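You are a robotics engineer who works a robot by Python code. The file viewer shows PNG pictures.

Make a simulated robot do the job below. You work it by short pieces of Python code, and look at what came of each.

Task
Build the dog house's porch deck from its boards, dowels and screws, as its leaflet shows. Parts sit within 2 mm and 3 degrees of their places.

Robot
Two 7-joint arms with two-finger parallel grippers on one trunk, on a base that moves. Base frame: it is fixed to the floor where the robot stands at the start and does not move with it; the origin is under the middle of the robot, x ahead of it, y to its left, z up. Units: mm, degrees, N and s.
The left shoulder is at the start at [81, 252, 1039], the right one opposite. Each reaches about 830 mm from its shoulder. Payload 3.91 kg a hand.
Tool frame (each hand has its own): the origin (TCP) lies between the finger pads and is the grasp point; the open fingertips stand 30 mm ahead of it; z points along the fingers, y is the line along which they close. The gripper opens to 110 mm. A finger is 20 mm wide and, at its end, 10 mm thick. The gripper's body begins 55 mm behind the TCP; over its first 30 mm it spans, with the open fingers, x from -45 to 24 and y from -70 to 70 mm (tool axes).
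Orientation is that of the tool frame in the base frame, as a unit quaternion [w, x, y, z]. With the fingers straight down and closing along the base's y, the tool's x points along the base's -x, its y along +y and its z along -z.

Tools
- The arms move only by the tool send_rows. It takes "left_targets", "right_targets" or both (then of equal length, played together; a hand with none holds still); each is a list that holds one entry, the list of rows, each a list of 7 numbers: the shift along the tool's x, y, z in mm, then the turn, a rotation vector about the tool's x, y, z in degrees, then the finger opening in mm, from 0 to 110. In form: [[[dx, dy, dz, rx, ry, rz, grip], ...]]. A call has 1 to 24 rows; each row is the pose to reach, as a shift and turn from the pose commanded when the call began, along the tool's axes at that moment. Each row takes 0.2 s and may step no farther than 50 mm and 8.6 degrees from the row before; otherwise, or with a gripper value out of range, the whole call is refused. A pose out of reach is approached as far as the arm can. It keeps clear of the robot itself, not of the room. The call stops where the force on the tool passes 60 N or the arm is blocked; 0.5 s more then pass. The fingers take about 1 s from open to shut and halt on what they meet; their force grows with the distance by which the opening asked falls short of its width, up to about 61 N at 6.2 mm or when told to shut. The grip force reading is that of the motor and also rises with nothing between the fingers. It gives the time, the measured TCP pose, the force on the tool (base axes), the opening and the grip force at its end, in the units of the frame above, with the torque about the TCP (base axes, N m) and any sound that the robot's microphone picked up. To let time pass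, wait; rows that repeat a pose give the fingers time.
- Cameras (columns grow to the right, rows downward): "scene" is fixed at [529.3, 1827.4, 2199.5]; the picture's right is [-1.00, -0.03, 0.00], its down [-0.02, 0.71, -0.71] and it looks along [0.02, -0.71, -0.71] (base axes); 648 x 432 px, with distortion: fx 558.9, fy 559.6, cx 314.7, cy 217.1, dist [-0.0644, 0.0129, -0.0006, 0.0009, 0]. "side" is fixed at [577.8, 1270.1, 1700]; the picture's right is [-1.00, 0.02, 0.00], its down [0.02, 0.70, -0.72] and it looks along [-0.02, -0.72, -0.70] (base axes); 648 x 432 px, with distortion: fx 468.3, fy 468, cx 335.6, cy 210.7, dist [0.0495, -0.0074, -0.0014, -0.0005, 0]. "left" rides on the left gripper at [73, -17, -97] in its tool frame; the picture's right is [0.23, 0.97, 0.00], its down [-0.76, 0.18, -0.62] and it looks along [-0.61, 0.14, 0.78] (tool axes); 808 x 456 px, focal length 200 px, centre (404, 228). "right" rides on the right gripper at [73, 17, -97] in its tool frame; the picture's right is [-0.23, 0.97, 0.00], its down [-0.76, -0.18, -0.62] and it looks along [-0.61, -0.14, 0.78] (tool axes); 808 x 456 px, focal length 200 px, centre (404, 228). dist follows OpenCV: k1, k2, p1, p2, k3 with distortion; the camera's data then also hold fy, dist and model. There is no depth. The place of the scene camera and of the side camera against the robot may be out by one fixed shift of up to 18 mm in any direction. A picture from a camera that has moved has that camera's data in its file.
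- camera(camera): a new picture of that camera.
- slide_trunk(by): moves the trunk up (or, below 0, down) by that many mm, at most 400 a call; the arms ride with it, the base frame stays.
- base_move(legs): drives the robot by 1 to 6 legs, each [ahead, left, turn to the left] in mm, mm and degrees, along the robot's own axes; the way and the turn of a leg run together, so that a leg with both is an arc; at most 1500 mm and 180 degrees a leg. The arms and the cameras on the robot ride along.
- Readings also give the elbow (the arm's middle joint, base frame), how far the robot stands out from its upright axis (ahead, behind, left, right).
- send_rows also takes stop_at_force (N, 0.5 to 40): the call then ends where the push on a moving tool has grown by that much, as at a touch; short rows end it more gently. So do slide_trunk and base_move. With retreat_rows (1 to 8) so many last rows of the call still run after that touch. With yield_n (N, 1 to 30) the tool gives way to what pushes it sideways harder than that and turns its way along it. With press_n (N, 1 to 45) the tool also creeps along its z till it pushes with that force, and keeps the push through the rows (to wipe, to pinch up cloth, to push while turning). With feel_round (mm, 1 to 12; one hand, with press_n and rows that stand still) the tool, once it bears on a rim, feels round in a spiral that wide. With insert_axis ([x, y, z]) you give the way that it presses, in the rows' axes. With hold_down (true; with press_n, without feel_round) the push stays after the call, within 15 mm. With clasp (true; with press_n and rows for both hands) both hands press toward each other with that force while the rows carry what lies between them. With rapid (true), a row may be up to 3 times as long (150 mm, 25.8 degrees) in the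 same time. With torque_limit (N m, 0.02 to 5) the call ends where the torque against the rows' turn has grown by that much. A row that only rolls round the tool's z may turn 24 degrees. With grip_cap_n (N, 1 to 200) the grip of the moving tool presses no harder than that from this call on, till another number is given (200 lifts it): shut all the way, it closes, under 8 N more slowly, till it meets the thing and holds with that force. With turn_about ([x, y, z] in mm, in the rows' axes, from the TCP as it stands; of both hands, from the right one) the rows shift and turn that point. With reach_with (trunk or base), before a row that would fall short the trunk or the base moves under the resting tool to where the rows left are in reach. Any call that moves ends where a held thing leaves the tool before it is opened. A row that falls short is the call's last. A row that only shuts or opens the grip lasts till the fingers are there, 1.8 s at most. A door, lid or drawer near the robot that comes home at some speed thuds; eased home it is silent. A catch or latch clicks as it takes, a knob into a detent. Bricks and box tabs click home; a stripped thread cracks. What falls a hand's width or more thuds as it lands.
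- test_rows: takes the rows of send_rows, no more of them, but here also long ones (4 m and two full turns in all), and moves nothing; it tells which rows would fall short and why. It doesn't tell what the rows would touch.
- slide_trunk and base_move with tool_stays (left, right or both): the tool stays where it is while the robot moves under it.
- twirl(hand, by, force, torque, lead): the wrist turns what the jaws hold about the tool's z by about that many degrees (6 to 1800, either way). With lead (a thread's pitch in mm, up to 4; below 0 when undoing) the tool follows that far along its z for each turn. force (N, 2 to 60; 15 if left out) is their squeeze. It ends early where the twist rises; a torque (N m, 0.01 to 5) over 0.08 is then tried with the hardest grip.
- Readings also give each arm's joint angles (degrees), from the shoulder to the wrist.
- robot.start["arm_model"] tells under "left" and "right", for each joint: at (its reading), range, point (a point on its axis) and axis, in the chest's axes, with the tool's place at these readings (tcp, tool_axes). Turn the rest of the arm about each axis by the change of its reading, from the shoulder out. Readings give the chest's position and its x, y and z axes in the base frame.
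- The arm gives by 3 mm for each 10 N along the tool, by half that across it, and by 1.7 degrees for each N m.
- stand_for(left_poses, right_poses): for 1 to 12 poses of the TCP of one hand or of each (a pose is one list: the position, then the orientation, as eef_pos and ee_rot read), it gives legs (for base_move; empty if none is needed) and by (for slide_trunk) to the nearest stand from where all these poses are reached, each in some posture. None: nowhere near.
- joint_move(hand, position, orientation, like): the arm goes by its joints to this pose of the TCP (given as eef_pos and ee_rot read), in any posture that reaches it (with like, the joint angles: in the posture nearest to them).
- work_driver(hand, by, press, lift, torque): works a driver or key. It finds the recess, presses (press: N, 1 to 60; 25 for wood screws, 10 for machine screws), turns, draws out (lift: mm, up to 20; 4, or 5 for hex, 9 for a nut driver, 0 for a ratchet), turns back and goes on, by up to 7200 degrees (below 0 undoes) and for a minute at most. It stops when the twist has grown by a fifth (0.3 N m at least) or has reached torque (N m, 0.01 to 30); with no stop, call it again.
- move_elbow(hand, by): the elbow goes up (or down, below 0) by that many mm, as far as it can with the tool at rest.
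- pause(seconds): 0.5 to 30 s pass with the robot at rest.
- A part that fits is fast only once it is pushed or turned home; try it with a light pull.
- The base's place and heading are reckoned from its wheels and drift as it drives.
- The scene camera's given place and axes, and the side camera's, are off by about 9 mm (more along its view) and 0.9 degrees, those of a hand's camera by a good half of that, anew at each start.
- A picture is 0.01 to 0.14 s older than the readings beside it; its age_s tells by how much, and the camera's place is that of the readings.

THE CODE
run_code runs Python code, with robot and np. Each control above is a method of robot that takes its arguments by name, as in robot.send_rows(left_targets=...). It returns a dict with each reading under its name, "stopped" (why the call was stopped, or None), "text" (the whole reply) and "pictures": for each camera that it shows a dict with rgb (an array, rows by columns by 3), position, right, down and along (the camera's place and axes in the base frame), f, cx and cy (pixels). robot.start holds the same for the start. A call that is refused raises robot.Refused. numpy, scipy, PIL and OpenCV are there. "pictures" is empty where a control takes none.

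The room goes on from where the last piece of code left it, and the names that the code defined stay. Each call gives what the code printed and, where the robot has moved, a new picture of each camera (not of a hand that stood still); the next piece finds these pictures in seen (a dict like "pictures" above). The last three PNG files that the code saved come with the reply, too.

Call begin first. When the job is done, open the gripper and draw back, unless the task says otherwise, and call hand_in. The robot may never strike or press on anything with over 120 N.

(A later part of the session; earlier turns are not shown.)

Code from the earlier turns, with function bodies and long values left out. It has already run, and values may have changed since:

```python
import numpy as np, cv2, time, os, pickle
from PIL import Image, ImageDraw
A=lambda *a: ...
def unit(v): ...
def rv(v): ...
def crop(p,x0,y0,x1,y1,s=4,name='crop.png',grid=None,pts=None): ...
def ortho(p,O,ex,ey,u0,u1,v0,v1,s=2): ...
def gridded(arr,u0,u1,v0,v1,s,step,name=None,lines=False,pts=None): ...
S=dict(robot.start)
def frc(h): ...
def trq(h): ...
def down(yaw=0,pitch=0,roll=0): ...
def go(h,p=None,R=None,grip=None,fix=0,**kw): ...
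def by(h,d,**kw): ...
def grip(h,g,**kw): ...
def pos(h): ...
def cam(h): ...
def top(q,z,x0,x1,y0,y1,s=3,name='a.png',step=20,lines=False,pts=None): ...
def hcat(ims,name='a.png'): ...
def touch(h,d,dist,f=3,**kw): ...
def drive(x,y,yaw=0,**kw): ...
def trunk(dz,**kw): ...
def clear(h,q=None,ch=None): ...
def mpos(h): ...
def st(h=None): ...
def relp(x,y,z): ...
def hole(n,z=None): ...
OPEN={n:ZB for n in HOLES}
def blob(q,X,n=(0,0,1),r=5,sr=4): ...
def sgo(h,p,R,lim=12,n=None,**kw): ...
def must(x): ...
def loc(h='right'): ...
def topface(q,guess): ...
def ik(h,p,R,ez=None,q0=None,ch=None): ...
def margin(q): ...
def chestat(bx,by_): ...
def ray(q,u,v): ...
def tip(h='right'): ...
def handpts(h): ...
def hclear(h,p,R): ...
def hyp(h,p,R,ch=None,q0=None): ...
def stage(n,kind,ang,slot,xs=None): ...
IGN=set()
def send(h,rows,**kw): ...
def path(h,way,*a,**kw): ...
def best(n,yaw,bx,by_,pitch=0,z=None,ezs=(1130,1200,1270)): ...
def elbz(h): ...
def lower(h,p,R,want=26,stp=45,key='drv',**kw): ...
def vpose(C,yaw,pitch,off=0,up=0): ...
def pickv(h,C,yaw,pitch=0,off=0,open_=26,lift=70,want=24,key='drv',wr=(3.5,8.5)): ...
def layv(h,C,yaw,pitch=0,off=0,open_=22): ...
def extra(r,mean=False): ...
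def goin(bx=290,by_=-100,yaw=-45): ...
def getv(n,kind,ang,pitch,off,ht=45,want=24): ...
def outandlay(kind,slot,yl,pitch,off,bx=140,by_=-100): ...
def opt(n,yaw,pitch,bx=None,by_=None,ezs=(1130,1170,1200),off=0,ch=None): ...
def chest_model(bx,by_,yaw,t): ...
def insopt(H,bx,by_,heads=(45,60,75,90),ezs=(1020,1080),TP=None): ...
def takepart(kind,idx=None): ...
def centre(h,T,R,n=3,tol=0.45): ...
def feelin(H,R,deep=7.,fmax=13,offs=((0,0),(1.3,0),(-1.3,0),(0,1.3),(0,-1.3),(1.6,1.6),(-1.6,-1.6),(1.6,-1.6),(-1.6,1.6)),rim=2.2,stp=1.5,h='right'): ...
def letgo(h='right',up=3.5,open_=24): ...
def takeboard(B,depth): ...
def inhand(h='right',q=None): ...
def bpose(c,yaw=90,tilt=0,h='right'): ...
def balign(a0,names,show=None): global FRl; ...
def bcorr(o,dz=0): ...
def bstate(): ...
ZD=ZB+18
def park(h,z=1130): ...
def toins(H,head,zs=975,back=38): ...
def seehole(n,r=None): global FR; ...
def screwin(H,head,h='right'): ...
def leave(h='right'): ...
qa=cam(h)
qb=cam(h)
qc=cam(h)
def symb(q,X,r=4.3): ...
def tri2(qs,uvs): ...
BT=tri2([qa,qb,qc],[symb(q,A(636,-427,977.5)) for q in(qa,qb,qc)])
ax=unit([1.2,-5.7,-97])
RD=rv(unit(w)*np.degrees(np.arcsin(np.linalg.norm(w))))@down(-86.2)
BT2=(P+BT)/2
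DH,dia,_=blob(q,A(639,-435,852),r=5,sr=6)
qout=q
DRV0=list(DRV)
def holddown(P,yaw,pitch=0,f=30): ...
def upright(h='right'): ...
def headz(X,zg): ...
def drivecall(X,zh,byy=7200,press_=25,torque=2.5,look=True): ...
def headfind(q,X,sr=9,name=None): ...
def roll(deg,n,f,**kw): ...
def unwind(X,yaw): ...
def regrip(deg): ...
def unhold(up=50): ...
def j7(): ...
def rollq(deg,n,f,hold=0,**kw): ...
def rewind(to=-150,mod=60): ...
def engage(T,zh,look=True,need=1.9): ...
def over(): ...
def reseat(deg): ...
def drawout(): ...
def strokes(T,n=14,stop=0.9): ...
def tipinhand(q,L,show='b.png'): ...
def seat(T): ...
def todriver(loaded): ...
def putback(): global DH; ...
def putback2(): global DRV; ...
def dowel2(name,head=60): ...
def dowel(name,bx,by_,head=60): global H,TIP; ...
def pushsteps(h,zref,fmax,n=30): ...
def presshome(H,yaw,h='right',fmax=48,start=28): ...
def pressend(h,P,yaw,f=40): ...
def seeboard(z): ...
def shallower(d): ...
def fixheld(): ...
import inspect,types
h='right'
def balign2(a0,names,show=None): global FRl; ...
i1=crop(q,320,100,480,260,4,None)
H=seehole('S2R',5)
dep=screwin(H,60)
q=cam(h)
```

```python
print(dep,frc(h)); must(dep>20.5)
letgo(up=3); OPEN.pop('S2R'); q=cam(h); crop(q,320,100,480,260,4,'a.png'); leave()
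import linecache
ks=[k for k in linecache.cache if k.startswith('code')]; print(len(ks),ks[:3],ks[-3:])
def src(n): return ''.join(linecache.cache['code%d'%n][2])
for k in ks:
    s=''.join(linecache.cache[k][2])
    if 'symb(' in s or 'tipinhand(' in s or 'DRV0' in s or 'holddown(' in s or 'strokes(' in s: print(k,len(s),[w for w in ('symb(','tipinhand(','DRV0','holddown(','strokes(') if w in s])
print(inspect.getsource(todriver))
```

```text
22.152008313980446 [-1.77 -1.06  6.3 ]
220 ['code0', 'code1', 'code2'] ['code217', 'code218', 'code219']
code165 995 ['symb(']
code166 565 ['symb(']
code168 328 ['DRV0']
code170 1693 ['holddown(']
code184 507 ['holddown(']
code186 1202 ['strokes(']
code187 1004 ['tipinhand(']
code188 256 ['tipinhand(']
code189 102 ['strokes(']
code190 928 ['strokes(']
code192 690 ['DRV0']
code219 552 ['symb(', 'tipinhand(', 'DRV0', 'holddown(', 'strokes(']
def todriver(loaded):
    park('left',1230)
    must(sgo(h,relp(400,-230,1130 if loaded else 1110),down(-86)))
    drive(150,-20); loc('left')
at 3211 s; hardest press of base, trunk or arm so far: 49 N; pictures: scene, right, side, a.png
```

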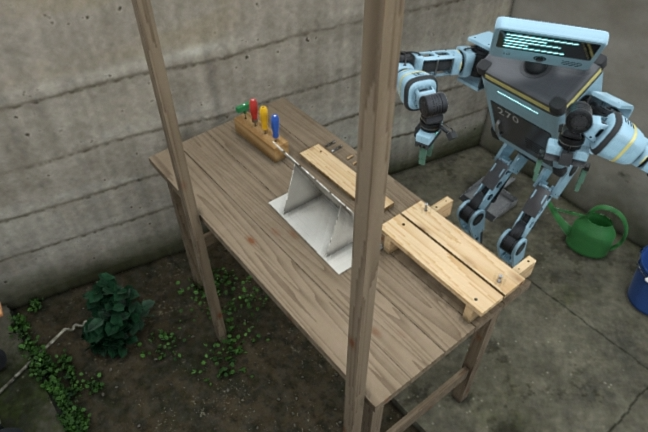

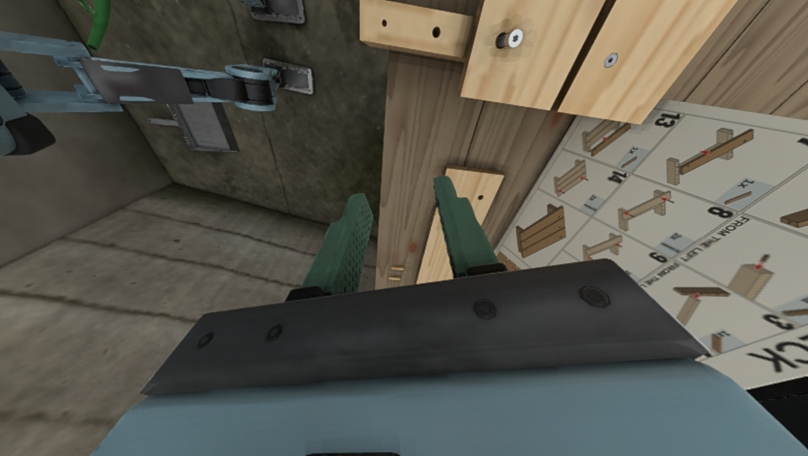

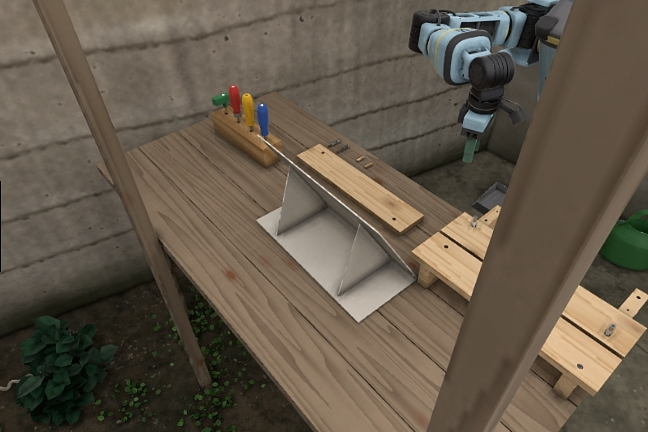

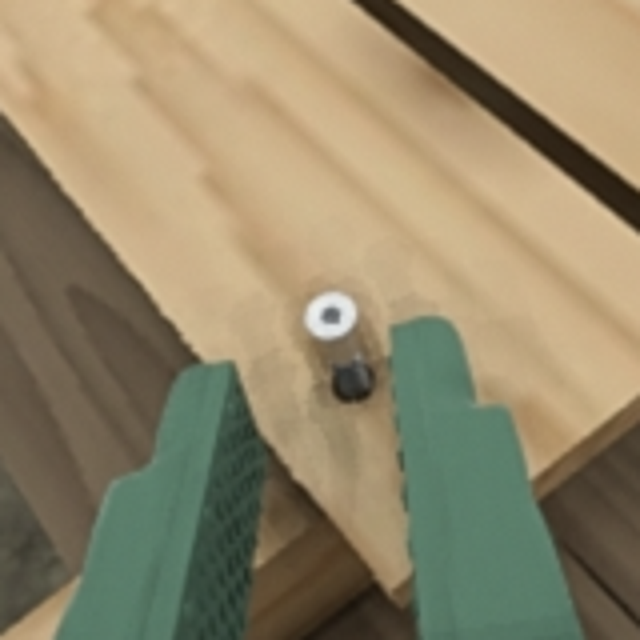

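```python
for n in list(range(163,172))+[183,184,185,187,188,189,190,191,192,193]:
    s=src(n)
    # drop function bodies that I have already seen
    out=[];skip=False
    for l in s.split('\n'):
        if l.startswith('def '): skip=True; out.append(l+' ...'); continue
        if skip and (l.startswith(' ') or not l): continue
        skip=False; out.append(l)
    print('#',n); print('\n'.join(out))
```

```text
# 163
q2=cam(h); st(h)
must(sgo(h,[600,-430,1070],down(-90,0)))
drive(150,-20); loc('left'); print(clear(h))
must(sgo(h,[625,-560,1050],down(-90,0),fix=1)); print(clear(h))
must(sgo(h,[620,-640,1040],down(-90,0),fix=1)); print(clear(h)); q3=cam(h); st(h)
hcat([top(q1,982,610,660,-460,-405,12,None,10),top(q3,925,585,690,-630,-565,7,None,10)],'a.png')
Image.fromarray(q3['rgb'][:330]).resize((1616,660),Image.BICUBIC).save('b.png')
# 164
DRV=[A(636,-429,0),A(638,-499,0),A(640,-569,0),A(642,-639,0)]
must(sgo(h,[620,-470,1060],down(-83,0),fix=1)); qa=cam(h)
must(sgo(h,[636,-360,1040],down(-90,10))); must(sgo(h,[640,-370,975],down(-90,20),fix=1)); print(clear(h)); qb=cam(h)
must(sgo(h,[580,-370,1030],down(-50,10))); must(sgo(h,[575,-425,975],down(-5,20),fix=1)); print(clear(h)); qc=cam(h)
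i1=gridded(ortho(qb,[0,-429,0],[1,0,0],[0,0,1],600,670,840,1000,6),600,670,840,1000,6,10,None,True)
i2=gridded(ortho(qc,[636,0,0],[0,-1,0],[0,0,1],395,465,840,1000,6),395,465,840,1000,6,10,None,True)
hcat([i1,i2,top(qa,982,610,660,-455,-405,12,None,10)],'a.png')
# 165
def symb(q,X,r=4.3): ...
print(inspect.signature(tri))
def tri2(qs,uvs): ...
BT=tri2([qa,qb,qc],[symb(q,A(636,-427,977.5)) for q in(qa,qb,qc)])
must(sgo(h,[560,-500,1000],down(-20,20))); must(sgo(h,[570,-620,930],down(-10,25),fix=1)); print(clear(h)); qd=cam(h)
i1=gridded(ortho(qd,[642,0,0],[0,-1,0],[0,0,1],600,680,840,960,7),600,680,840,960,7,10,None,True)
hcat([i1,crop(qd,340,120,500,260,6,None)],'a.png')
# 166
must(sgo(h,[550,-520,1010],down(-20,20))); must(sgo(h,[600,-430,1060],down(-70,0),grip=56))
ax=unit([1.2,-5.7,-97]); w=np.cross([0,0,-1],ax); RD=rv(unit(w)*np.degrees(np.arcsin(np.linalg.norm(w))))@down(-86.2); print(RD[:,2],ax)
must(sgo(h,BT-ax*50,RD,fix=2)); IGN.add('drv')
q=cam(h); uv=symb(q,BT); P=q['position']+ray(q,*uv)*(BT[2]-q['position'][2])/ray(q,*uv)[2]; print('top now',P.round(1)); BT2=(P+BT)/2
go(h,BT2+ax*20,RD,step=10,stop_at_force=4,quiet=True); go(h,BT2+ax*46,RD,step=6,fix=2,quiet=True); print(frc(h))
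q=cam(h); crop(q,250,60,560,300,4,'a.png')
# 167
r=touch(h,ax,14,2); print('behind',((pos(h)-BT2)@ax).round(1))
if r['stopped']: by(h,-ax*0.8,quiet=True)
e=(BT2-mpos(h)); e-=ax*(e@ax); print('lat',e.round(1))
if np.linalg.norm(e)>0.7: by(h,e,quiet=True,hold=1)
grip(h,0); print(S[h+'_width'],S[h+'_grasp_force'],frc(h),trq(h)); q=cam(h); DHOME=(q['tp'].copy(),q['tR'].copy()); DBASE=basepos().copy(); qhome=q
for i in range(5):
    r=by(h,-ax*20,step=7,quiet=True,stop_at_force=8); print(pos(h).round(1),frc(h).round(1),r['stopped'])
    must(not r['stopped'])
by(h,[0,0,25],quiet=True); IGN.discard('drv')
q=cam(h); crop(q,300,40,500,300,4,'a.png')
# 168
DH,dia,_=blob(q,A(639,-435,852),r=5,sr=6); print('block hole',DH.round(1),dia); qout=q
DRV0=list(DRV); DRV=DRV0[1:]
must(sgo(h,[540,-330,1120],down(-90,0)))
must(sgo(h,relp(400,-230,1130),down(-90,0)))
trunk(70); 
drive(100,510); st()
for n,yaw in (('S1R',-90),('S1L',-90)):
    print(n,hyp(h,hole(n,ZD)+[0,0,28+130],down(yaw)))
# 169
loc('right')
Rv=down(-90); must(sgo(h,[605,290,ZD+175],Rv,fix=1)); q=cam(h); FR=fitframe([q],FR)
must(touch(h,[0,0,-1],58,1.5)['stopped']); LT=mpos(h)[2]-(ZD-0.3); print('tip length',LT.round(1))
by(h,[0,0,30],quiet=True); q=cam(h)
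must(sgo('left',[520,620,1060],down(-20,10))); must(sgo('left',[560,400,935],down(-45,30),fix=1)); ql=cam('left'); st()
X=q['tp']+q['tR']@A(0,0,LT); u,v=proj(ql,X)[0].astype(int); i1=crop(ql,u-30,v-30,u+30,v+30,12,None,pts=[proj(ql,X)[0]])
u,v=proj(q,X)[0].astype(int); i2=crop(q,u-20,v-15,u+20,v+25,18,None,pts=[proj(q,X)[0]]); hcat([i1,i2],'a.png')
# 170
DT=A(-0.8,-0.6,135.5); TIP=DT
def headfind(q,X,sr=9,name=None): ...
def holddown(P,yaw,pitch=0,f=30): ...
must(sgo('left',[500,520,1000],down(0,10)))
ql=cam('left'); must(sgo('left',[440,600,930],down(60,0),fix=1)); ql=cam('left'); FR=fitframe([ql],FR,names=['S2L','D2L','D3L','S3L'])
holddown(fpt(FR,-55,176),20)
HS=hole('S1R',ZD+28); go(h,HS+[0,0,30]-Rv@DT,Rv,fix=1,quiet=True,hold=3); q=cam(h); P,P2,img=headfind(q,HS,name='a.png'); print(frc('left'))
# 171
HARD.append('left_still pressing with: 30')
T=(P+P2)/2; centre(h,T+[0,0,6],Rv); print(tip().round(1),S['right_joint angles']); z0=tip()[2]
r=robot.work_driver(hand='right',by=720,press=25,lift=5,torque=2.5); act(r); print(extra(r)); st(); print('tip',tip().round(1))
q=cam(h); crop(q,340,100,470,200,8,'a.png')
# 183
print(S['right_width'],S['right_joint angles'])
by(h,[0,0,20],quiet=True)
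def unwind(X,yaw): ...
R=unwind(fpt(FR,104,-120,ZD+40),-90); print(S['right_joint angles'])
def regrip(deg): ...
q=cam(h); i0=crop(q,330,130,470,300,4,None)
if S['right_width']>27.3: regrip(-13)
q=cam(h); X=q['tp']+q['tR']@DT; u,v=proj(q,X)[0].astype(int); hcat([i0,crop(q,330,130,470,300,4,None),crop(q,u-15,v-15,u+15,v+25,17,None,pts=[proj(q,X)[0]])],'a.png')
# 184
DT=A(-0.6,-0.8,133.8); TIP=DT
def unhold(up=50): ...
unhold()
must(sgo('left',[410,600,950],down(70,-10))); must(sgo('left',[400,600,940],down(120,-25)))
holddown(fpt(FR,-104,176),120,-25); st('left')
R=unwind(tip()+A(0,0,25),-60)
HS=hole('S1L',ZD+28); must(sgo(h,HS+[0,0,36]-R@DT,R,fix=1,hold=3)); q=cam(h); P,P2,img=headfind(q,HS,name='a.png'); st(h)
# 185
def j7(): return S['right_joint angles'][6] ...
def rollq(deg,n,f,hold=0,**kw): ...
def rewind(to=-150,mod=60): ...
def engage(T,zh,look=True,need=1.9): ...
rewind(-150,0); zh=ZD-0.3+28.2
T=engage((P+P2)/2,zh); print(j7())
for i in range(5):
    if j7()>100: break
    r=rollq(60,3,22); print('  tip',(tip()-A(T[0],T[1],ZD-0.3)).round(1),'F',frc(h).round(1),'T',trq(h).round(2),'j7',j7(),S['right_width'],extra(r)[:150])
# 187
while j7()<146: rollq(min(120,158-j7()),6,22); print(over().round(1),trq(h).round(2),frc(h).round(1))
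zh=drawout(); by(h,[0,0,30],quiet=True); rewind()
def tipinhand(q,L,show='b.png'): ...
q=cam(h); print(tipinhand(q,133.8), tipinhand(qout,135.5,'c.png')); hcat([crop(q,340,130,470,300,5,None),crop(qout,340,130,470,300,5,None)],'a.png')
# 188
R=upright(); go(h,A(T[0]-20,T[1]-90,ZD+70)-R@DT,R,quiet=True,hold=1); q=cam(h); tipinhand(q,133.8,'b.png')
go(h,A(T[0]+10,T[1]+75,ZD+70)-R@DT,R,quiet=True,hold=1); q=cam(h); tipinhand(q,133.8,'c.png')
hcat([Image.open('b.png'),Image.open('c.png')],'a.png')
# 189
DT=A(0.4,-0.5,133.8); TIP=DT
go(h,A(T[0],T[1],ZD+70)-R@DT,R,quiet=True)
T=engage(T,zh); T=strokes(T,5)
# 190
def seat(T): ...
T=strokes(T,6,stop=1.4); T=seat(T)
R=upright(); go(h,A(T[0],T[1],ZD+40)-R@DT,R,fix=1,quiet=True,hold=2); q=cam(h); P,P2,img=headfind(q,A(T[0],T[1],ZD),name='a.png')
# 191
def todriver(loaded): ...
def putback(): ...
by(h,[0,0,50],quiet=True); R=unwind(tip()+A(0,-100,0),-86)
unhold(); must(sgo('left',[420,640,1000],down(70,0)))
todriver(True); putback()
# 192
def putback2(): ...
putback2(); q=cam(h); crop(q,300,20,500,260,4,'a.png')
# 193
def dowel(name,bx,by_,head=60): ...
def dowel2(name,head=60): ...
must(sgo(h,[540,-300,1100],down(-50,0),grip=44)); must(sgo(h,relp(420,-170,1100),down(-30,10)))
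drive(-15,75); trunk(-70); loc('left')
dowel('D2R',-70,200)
at 3211 s; hardest press of base, trunk or arm so far: 49 N; pictures: none, as the robot has not moved
```

```python
DRV=list(DRV0)
todriver(False)
def seedriver():
    global BT,qa,qb,qc
    must(sgo(h,[620,-470,1060],down(-83,0),fix=1)); qa=cam(h)
    must(sgo(h,[636,-360,1040],down(-90,10))); must(sgo(h,[640,-365,978],down(-90,20),fix=1)); print(clear(h)); qb=cam(h)
    must(sgo(h,[580,-370,1030],down(-50,10))); must(sgo(h,[575,-425,975],down(-5,20),fix=1)); print(clear(h)); qc=cam(h)
    i1=gridded(ortho(qb,[0,-431,0],[1,0,0],[0,0,1],600,670,840,1000,6),600,670,840,1000,6,10,None,True)
    i2=gridded(ortho(qc,[637,0,0],[0,-1,0],[0,0,1],395,465,840,1000,6),395,465,840,1000,6,10,None,True)
    hcat([i1,i2,top(qa,977.5,610,660,-455,-405,12,None,10)],'a.png')
seedriver()
```

```text
base [153.9 -23.7  -0.2] None
Traceback (most recent call last):
  File "code53", line 26, in localize
    P2,obs=matchall([q],LEAF['O'],LEAF['eu'],LEAF['ev'],LEAF['ref'],LEAF['refm'],36)
           ~~~~~~~~^^^^^^^^^^^^^^^^^^^^^^^^^^^^^^^^^^^^^^^^^^^^^^^^^^^^^^^^^^^^^^^^^
  File "code17", line 23, in matchall
    g,m=prep(q,O,eu,ev); g=np.pad(g,60); m=np.pad(m,60)
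        ~~~~^^^^^^^^^^^
  File "code17", line 12, in prep
    im,m=orthom(q,O,eu,ev,0,420,0,300,s); g=cv2.GaussianBlur(gray(im),(0,0),1.5)
         ~~~~~~^^^^^^^^^^^^^^^^^^^^^^^^^
  File "code16", line 18, in orthom
    im=ortho(q,*a); qq=dict(q); qq['rgb']=mask(q['hand'])*255
ValueError: invalid literal for int() with base 10: "def dowel(name,bx,by_,head=60):\n    global TIP,H\n    TIP=TIPD; slot=max(C[1] for k,C in STAGED if k=='dowel')\n    drive(-15,slot+135); takepart('dowel'); must(sgo(h,relp(420,-150,1020),down(-40,10
at 3221 s; hardest press of base, trunk or arm so far: 49 N; pictures: scene, right, left, side
```

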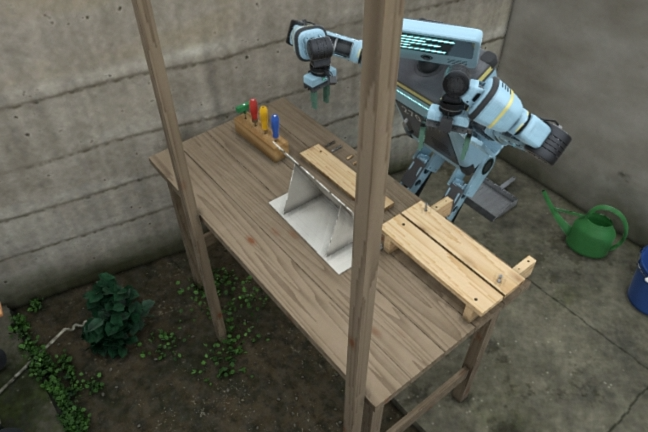

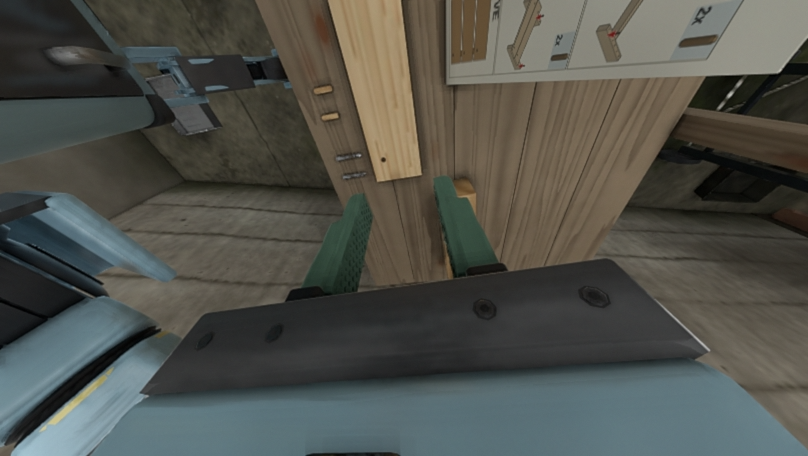

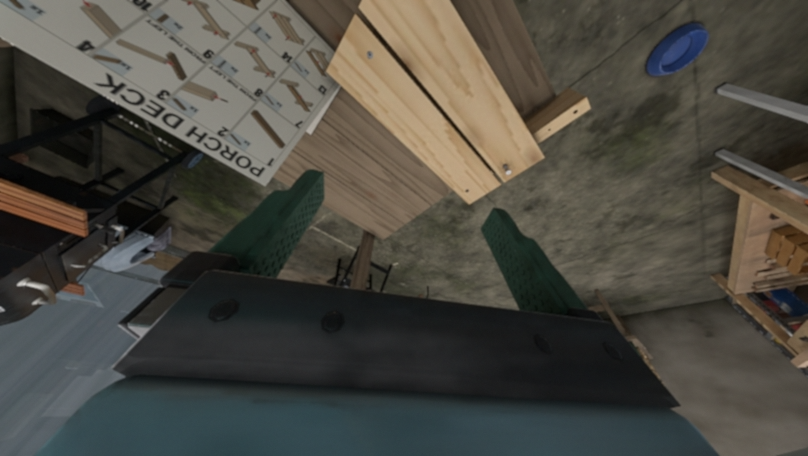

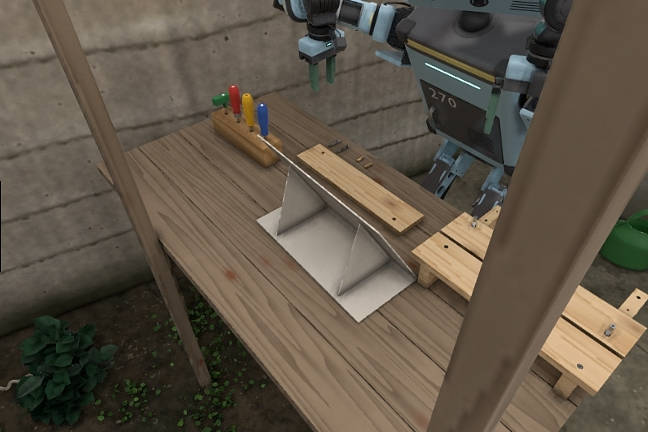

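```python
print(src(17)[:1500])
import dis,builtins
def _gl(co,acc):
    for ins in dis.get_instructions(co):
        if ins.opname=='LOAD_GLOBAL': acc.add(ins.argval)
    for c_ in co.co_consts:
        if isinstance(c_,types.CodeType): _gl(c_,acc)
    return acc
_u={}
for k_,v_ in list(globals().items()):
    if isinstance(v_,types.FunctionType) and v_.__code__.co_filename.startswith('code'):
        for g_ in _gl(v_.__code__,set()):
            if not hasattr(builtins,g_) and not callable(globals().get(g_)) and not isinstance(globals().get(g_),types.ModuleType): _u.setdefault(g_,[]).append(k_)
print({k_:(v_[:4]) for k_,v_ in _u.items()})
```

```text
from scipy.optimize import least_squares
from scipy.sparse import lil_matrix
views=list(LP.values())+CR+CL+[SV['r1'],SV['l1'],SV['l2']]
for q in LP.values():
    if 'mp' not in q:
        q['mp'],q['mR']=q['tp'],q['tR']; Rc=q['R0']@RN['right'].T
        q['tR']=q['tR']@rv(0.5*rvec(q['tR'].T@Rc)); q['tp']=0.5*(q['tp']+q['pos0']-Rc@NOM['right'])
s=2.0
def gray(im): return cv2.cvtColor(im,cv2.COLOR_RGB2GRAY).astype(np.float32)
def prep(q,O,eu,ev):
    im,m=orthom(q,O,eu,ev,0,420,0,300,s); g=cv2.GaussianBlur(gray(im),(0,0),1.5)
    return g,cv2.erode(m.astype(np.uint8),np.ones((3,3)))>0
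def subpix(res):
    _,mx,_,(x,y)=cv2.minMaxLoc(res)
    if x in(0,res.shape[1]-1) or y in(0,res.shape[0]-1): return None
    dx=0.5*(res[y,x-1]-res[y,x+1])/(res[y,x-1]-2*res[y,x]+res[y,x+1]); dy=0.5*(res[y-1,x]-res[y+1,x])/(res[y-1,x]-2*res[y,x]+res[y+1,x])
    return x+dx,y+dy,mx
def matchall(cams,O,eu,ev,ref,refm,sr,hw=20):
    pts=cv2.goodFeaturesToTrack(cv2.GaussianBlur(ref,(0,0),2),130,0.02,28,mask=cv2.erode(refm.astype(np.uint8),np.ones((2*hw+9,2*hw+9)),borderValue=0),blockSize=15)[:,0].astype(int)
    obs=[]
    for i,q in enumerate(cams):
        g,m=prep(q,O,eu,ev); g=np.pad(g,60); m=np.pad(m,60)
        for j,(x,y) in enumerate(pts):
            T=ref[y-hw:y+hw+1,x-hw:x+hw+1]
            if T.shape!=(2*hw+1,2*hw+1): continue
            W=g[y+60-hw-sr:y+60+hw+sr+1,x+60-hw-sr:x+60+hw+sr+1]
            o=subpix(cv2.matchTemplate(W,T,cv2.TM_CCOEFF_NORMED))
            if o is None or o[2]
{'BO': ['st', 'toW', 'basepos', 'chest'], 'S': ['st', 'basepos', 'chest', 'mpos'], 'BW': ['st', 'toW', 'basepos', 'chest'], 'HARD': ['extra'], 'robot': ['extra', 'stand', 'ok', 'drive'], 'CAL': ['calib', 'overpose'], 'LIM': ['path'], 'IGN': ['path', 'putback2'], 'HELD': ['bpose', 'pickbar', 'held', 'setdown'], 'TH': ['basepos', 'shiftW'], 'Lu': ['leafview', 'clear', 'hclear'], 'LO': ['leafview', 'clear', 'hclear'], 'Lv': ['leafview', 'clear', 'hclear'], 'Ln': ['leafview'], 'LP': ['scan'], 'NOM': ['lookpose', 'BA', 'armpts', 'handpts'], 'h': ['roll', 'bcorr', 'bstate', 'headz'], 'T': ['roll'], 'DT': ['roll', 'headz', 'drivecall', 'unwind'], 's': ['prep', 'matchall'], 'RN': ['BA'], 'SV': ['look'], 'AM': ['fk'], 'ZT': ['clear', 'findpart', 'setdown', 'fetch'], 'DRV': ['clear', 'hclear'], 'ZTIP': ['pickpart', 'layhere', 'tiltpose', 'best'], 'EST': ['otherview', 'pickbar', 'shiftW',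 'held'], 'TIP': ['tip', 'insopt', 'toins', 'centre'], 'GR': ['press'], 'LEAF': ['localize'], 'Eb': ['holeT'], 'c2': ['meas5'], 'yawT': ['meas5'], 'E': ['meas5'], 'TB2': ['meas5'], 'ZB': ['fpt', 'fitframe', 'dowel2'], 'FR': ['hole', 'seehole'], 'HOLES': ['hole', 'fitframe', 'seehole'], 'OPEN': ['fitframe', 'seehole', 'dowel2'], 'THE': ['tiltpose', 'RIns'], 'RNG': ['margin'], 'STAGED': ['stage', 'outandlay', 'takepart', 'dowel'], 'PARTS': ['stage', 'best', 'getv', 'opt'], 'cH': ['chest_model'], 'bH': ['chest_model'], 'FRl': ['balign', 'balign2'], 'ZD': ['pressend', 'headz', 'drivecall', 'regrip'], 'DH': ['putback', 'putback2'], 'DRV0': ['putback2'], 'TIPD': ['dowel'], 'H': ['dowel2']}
at 3221 s; hardest press of base, trunk or arm so far: 49 N; pictures: none, as the robot has not moved
```

```python
s=2.0; loc('left')
def seedriver():
    global BT,qa,qb,qc
    must(sgo(h,[620,-470,1060],down(-83,0),fix=1)); qa=cam(h)
    must(sgo(h,[636,-360,1040],down(-90,10))); must(sgo(h,[640,-365,978],down(-90,20),fix=1)); print(clear(h)); qb=cam(h)
    must(sgo(h,[580,-370,1030],down(-50,10))); must(sgo(h,[575,-425,975],down(-5,20),fix=1)); print(clear(h)); qc=cam(h)
    i1=gridded(ortho(qb,[0,-431,0],[1,0,0],[0,0,1],600,670,840,1000,6),600,670,840,1000,6,10,None,True)
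    i2=gridded(ortho(qc,[637,0,0],[0,-1,0],[0,0,1],395,465,840,1000,6),395,465,840,1000,6,10,None,True)
    hcat([i1,i2,top(qa,977.5,610,660,-455,-405,12,None,10)],'a.png')
seedriver()
```

```text
localize n 64 shift [ 4.38 -2.86 -0.03  0.71] med 0.04
{'wall': 214, 'leaf': 82, 'drv': 66, 'post': 328, 'tab': 233}
{'wall': 97, 'leaf': 215, 'drv': 61, 'post': 444, 'tab': 230}
at 3232 s; hardest press of base, trunk or arm so far: 49 N; pictures: scene, right, side, a.png
```

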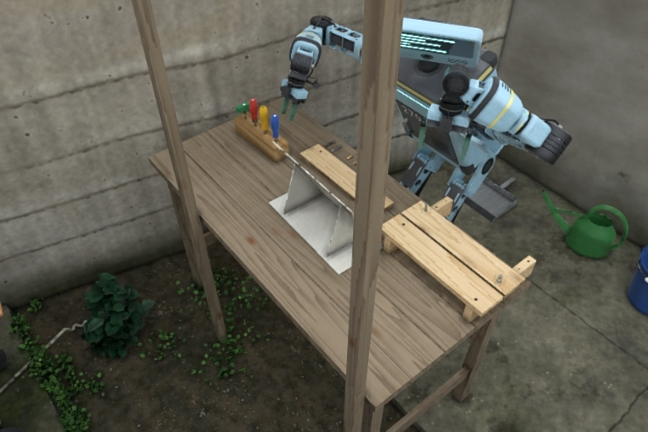

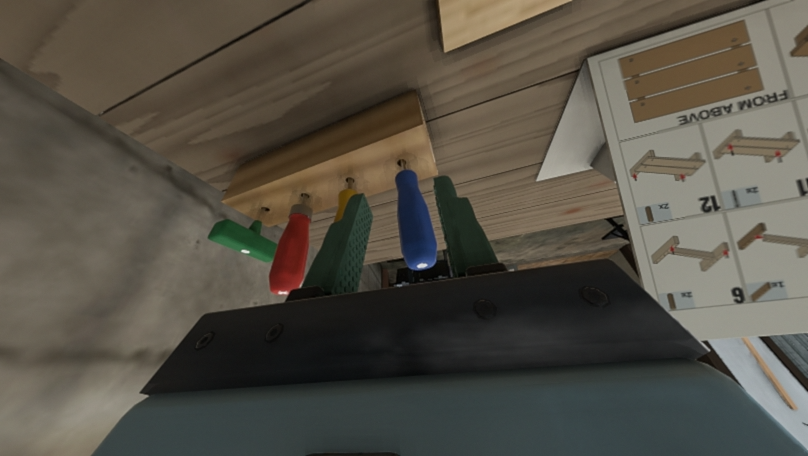

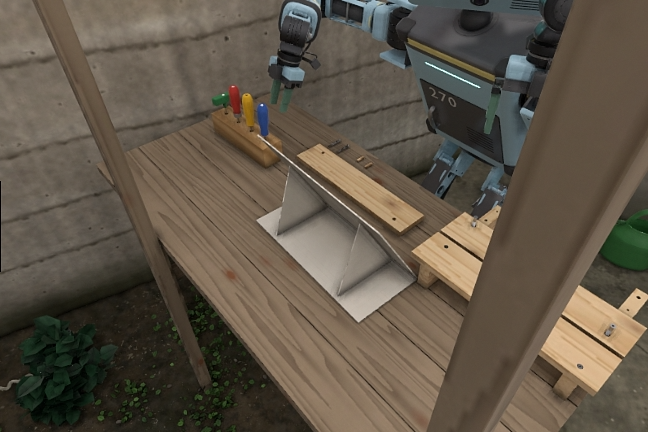

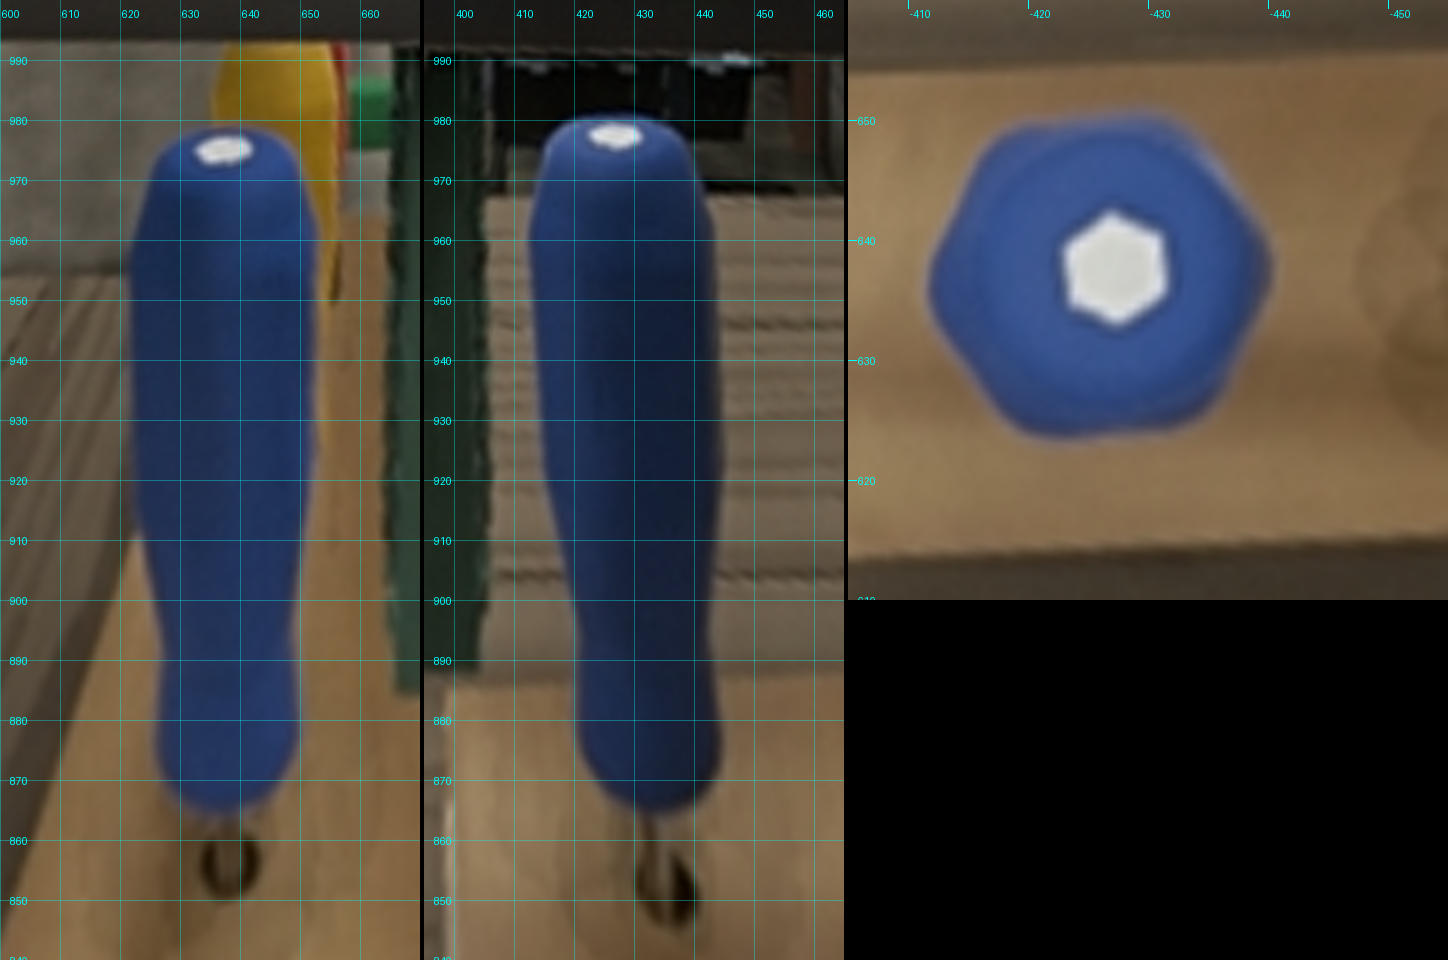

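```python
BT=tri2([qa,qb,qc],[symb(q,A(637.4,-427,977.5)) for q in(qa,qb,qc)])
def overdriver(ax_,yaw=-86.4):
    global ax,RD,BT2
    must(sgo(h,[570,-420,1030],down(-30,10))); must(sgo(h,[605,-425,1060],down(-70,0),grip=56))
    ax=unit(ax_); w=np.cross([0,0,-1],ax); RD=rv(unit(w)*np.degrees(np.arcsin(np.linalg.norm(w))))@down(yaw); print(RD[:,2],ax)
    must(sgo(h,BT-ax*50,RD,fix=2)); IGN.add('drv')
    q=cam(h); uv=symb(q,BT); P=q['position']+ray(q,*uv)*(BT[2]-q['position'][2])/ray(q,*uv)[2]; print('top now',P.round(1)); BT2=(P+BT)/2
    must(not go(h,BT2+ax*20,RD,step=10,stop_at_force=4,quiet=True)['stopped']); go(h,BT2+ax*46,RD,step=6,fix=2,quiet=True); print(frc(h))
    q=cam(h); crop(q,250,60,560,300,4,'a.png')
overdriver([0.5,-5.7,-97])
```

```text
tri [ 637.8 -427.2  977. ] [np.float64(0.4), np.float64(0.3), np.float64(0.3)]
[ 0.01 -0.06 -1.  ] [ 0.01 -0.06 -1.  ]
top now [ 637.4 -427.3  977. ]
[ 0.07 -0.35  0.7 ]
at 3243 s; hardest press of base, trunk or arm so far: 49 N; pictures: scene, right, side, a.png
```

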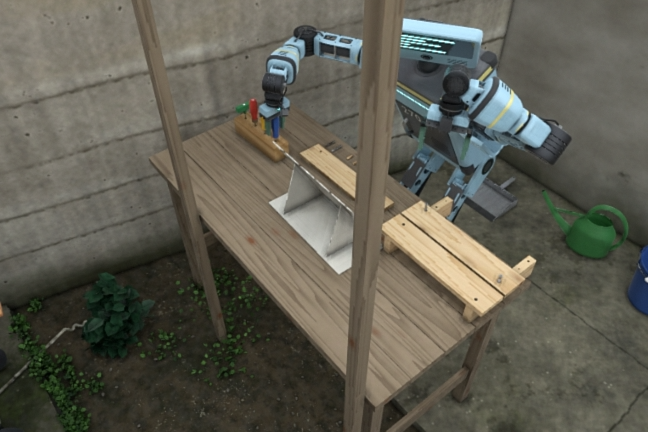

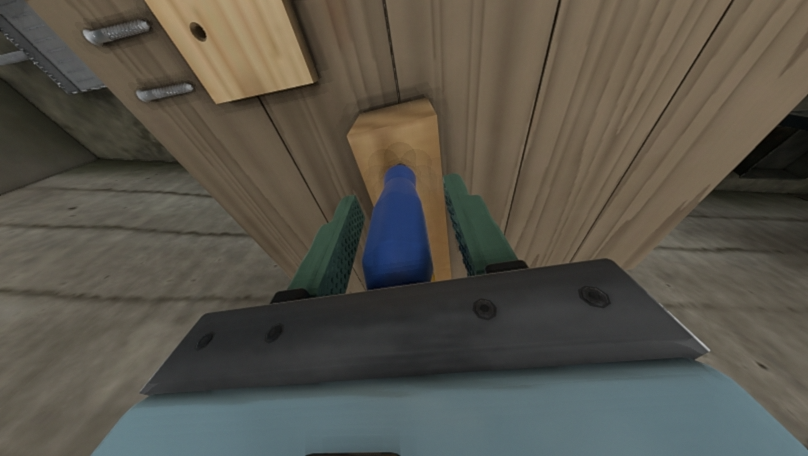

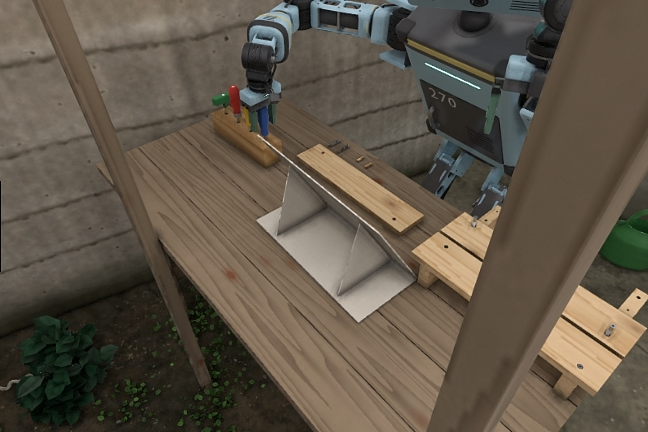

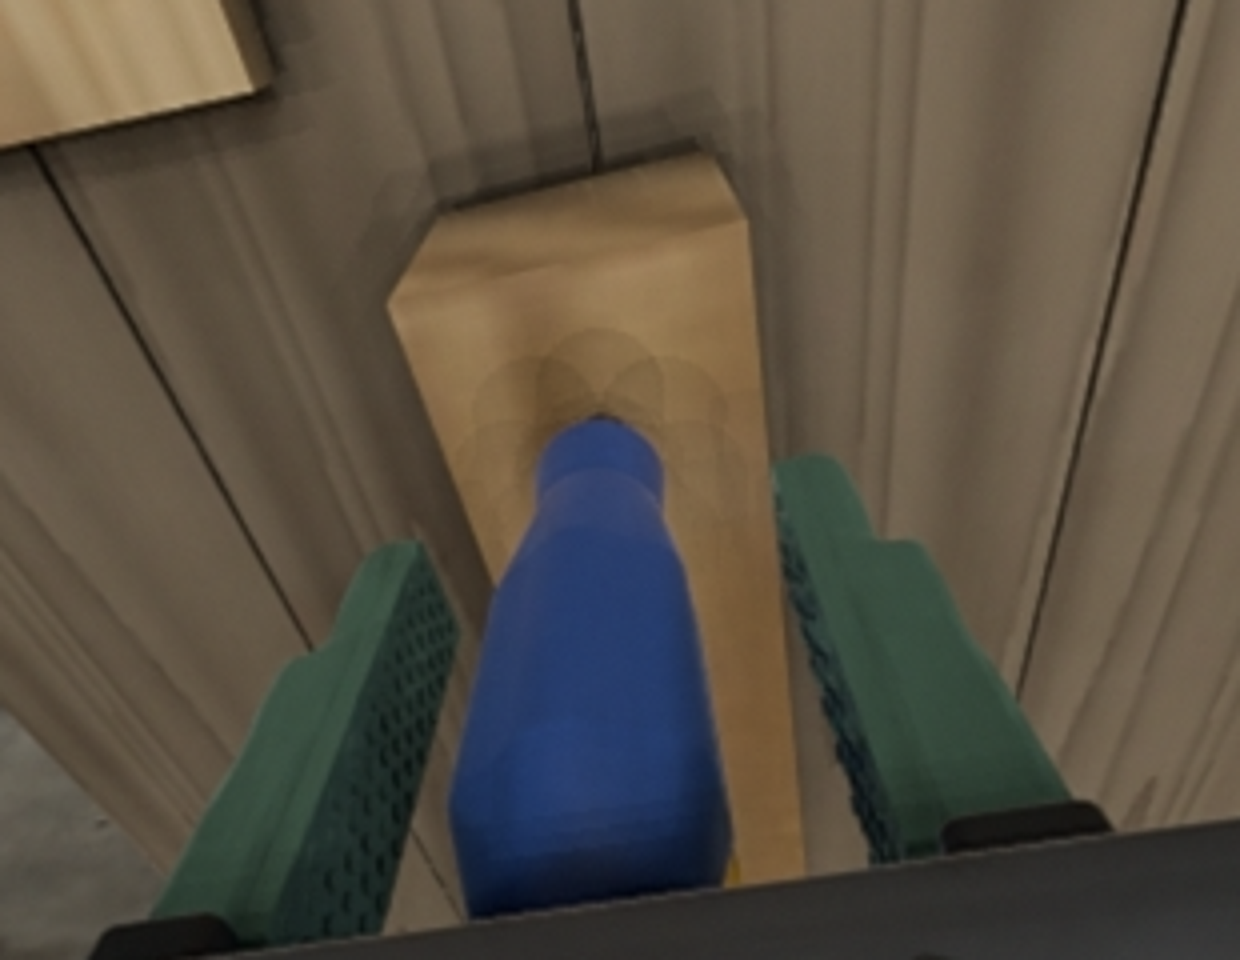

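```python
def grabdriver():
    global DH,DRV,qout
    r=touch(h,ax,14,2); print('behind',((pos(h)-BT2)@ax).round(1))
    if r['stopped']: by(h,-ax*0.8,quiet=True)
    e=(BT2-mpos(h)); e-=ax*(e@ax); print('lat',e.round(1))
    if np.linalg.norm(e)>0.7: by(h,e,quiet=True,hold=1)
    grip(h,0); print(S[h+'_width'],S[h+'_grasp_force'],frc(h),trq(h))
    for i in range(5):
        r=by(h,-ax*20,step=7,quiet=True,stop_at_force=8); print(pos(h).round(1),frc(h).round(1),r['stopped'])
        must(not r['stopped'])
    by(h,[0,0,25],quiet=True); IGN.discard('drv'); DRV=DRV0[1:]
    q=cam(h); crop(q,300,40,500,300,4,'a.png'); P,dia,_=blob(q,DH,r=5,sr=6); print('block hole',P.round(1),dia); qout=q
grabdriver()
```

```text
touch: force [ 639.1 -431.4  922. ] [ 0.3 -0.1  0.7]
behind 55.1
lat [-1.5  1.1 -0.1]
26.7 61.2 [ 0.42 -0.28  0.6 ] [-0.02  0.01 -0.01]
[ 637.4 -428.7  942.1] [-0.1  0.4 -1.2] None
[ 636.6 -427.6  962. ] [ 0.1 -0.3 -1.5] None
[ 636.5 -426.5  981.6] [-0.7 -0.3 -0.4] None
[ 636.  -425.3 1001.6] [ 0.3 -0.8 -1. ] None
[ 635.9 -424.1 1021.7] [-0.3 -0.4  0.8] None
block hole [ 638.1 -436.1  852. ] 10.183164
at 3254 s; hardest press of base, trunk or arm so far: 49 N; pictures: scene, right, side, a.png
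```

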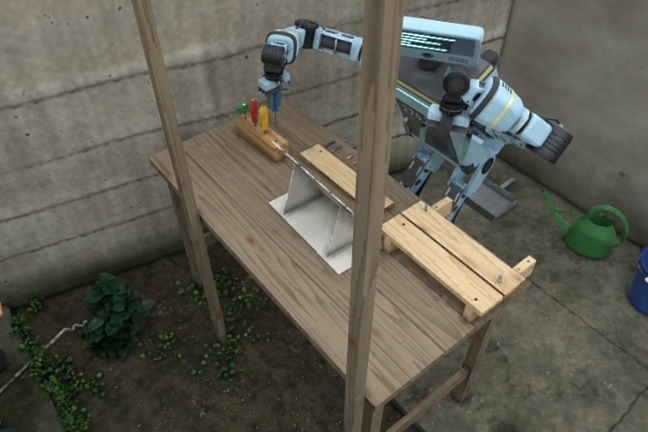

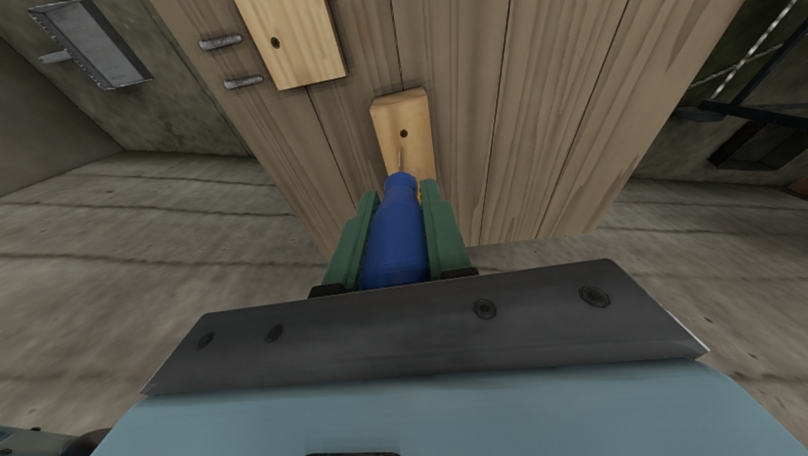

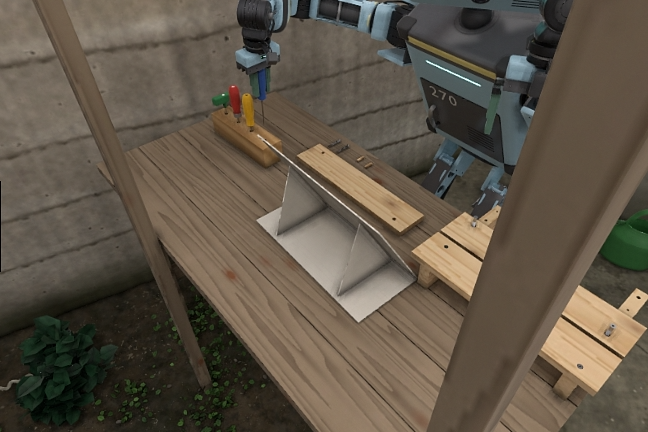

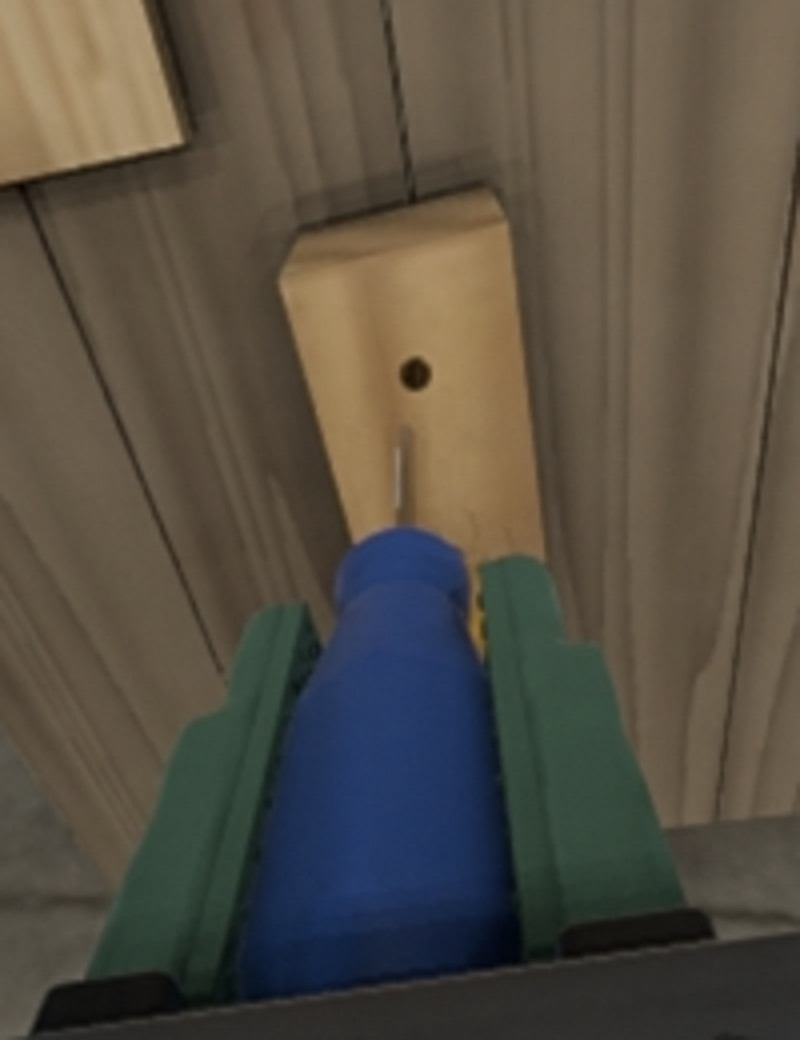

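```python
must(sgo(h,[540,-330,1120],down(-90,0)))
must(sgo(h,relp(400,-230,1130),down(-90,0)))
trunk(70)
drive(5,510); st(); loc('right')
FR=A(500,390.5,-0.2)
Rv=down(-90); must(sgo(h,[500,330,ZD+175],Rv,fix=1)); q=cam(h); tipinhand(q,135.5,'b.png')
must(touch(h,[0,0,-1],58,1.5)['stopped']); LT=mpos(h)[2]-(ZD-0.3); print('tip length',LT.round(1))
by(h,[0,0,70],quiet=True); q=cam(h); tipinhand(q,LT,'c.png'); hcat([Image.open('b.png'),Image.open('c.png')],'a.png')
```

```text
chest [ 181.  -25. 1210.] bow 19.1 None
  base [ 12.1 527.2   0.2] None
L p [ 401.   844.5 1303.3] z [ 0.153  0.082 -0.985] y [-0.5    0.866 -0.006] w 109.9 F [-0.  -0.6 -0.6] T [-0.   -0.01  0.  ] j [150  57 -88 107 -67 115 -97] elb [ 212. 1045. 1336.]
R p [ 410.5  296.  1200.8] z [ 0.001  0.003 -1.   ] y [1.    0.005 0.001] w 26.7 F [-0.3 -0.7 -0.9] T [ 0.02  0.02 -0.01] j [117  48 -65 113 -72 116 -20] elb [ 292.   48. 1250.]
  localize n 28 shift [-7.04  1.79 -0.07  0.56] med 0.03
  touch: force [ 497.6  330.4 1003.6] [ 0.3 -0.3  0.3]
tip length 135.1
at 3273 s; hardest press of base, trunk or arm so far: 49 N; pictures: scene, right, left, side, b.png, c.png, a.png
```

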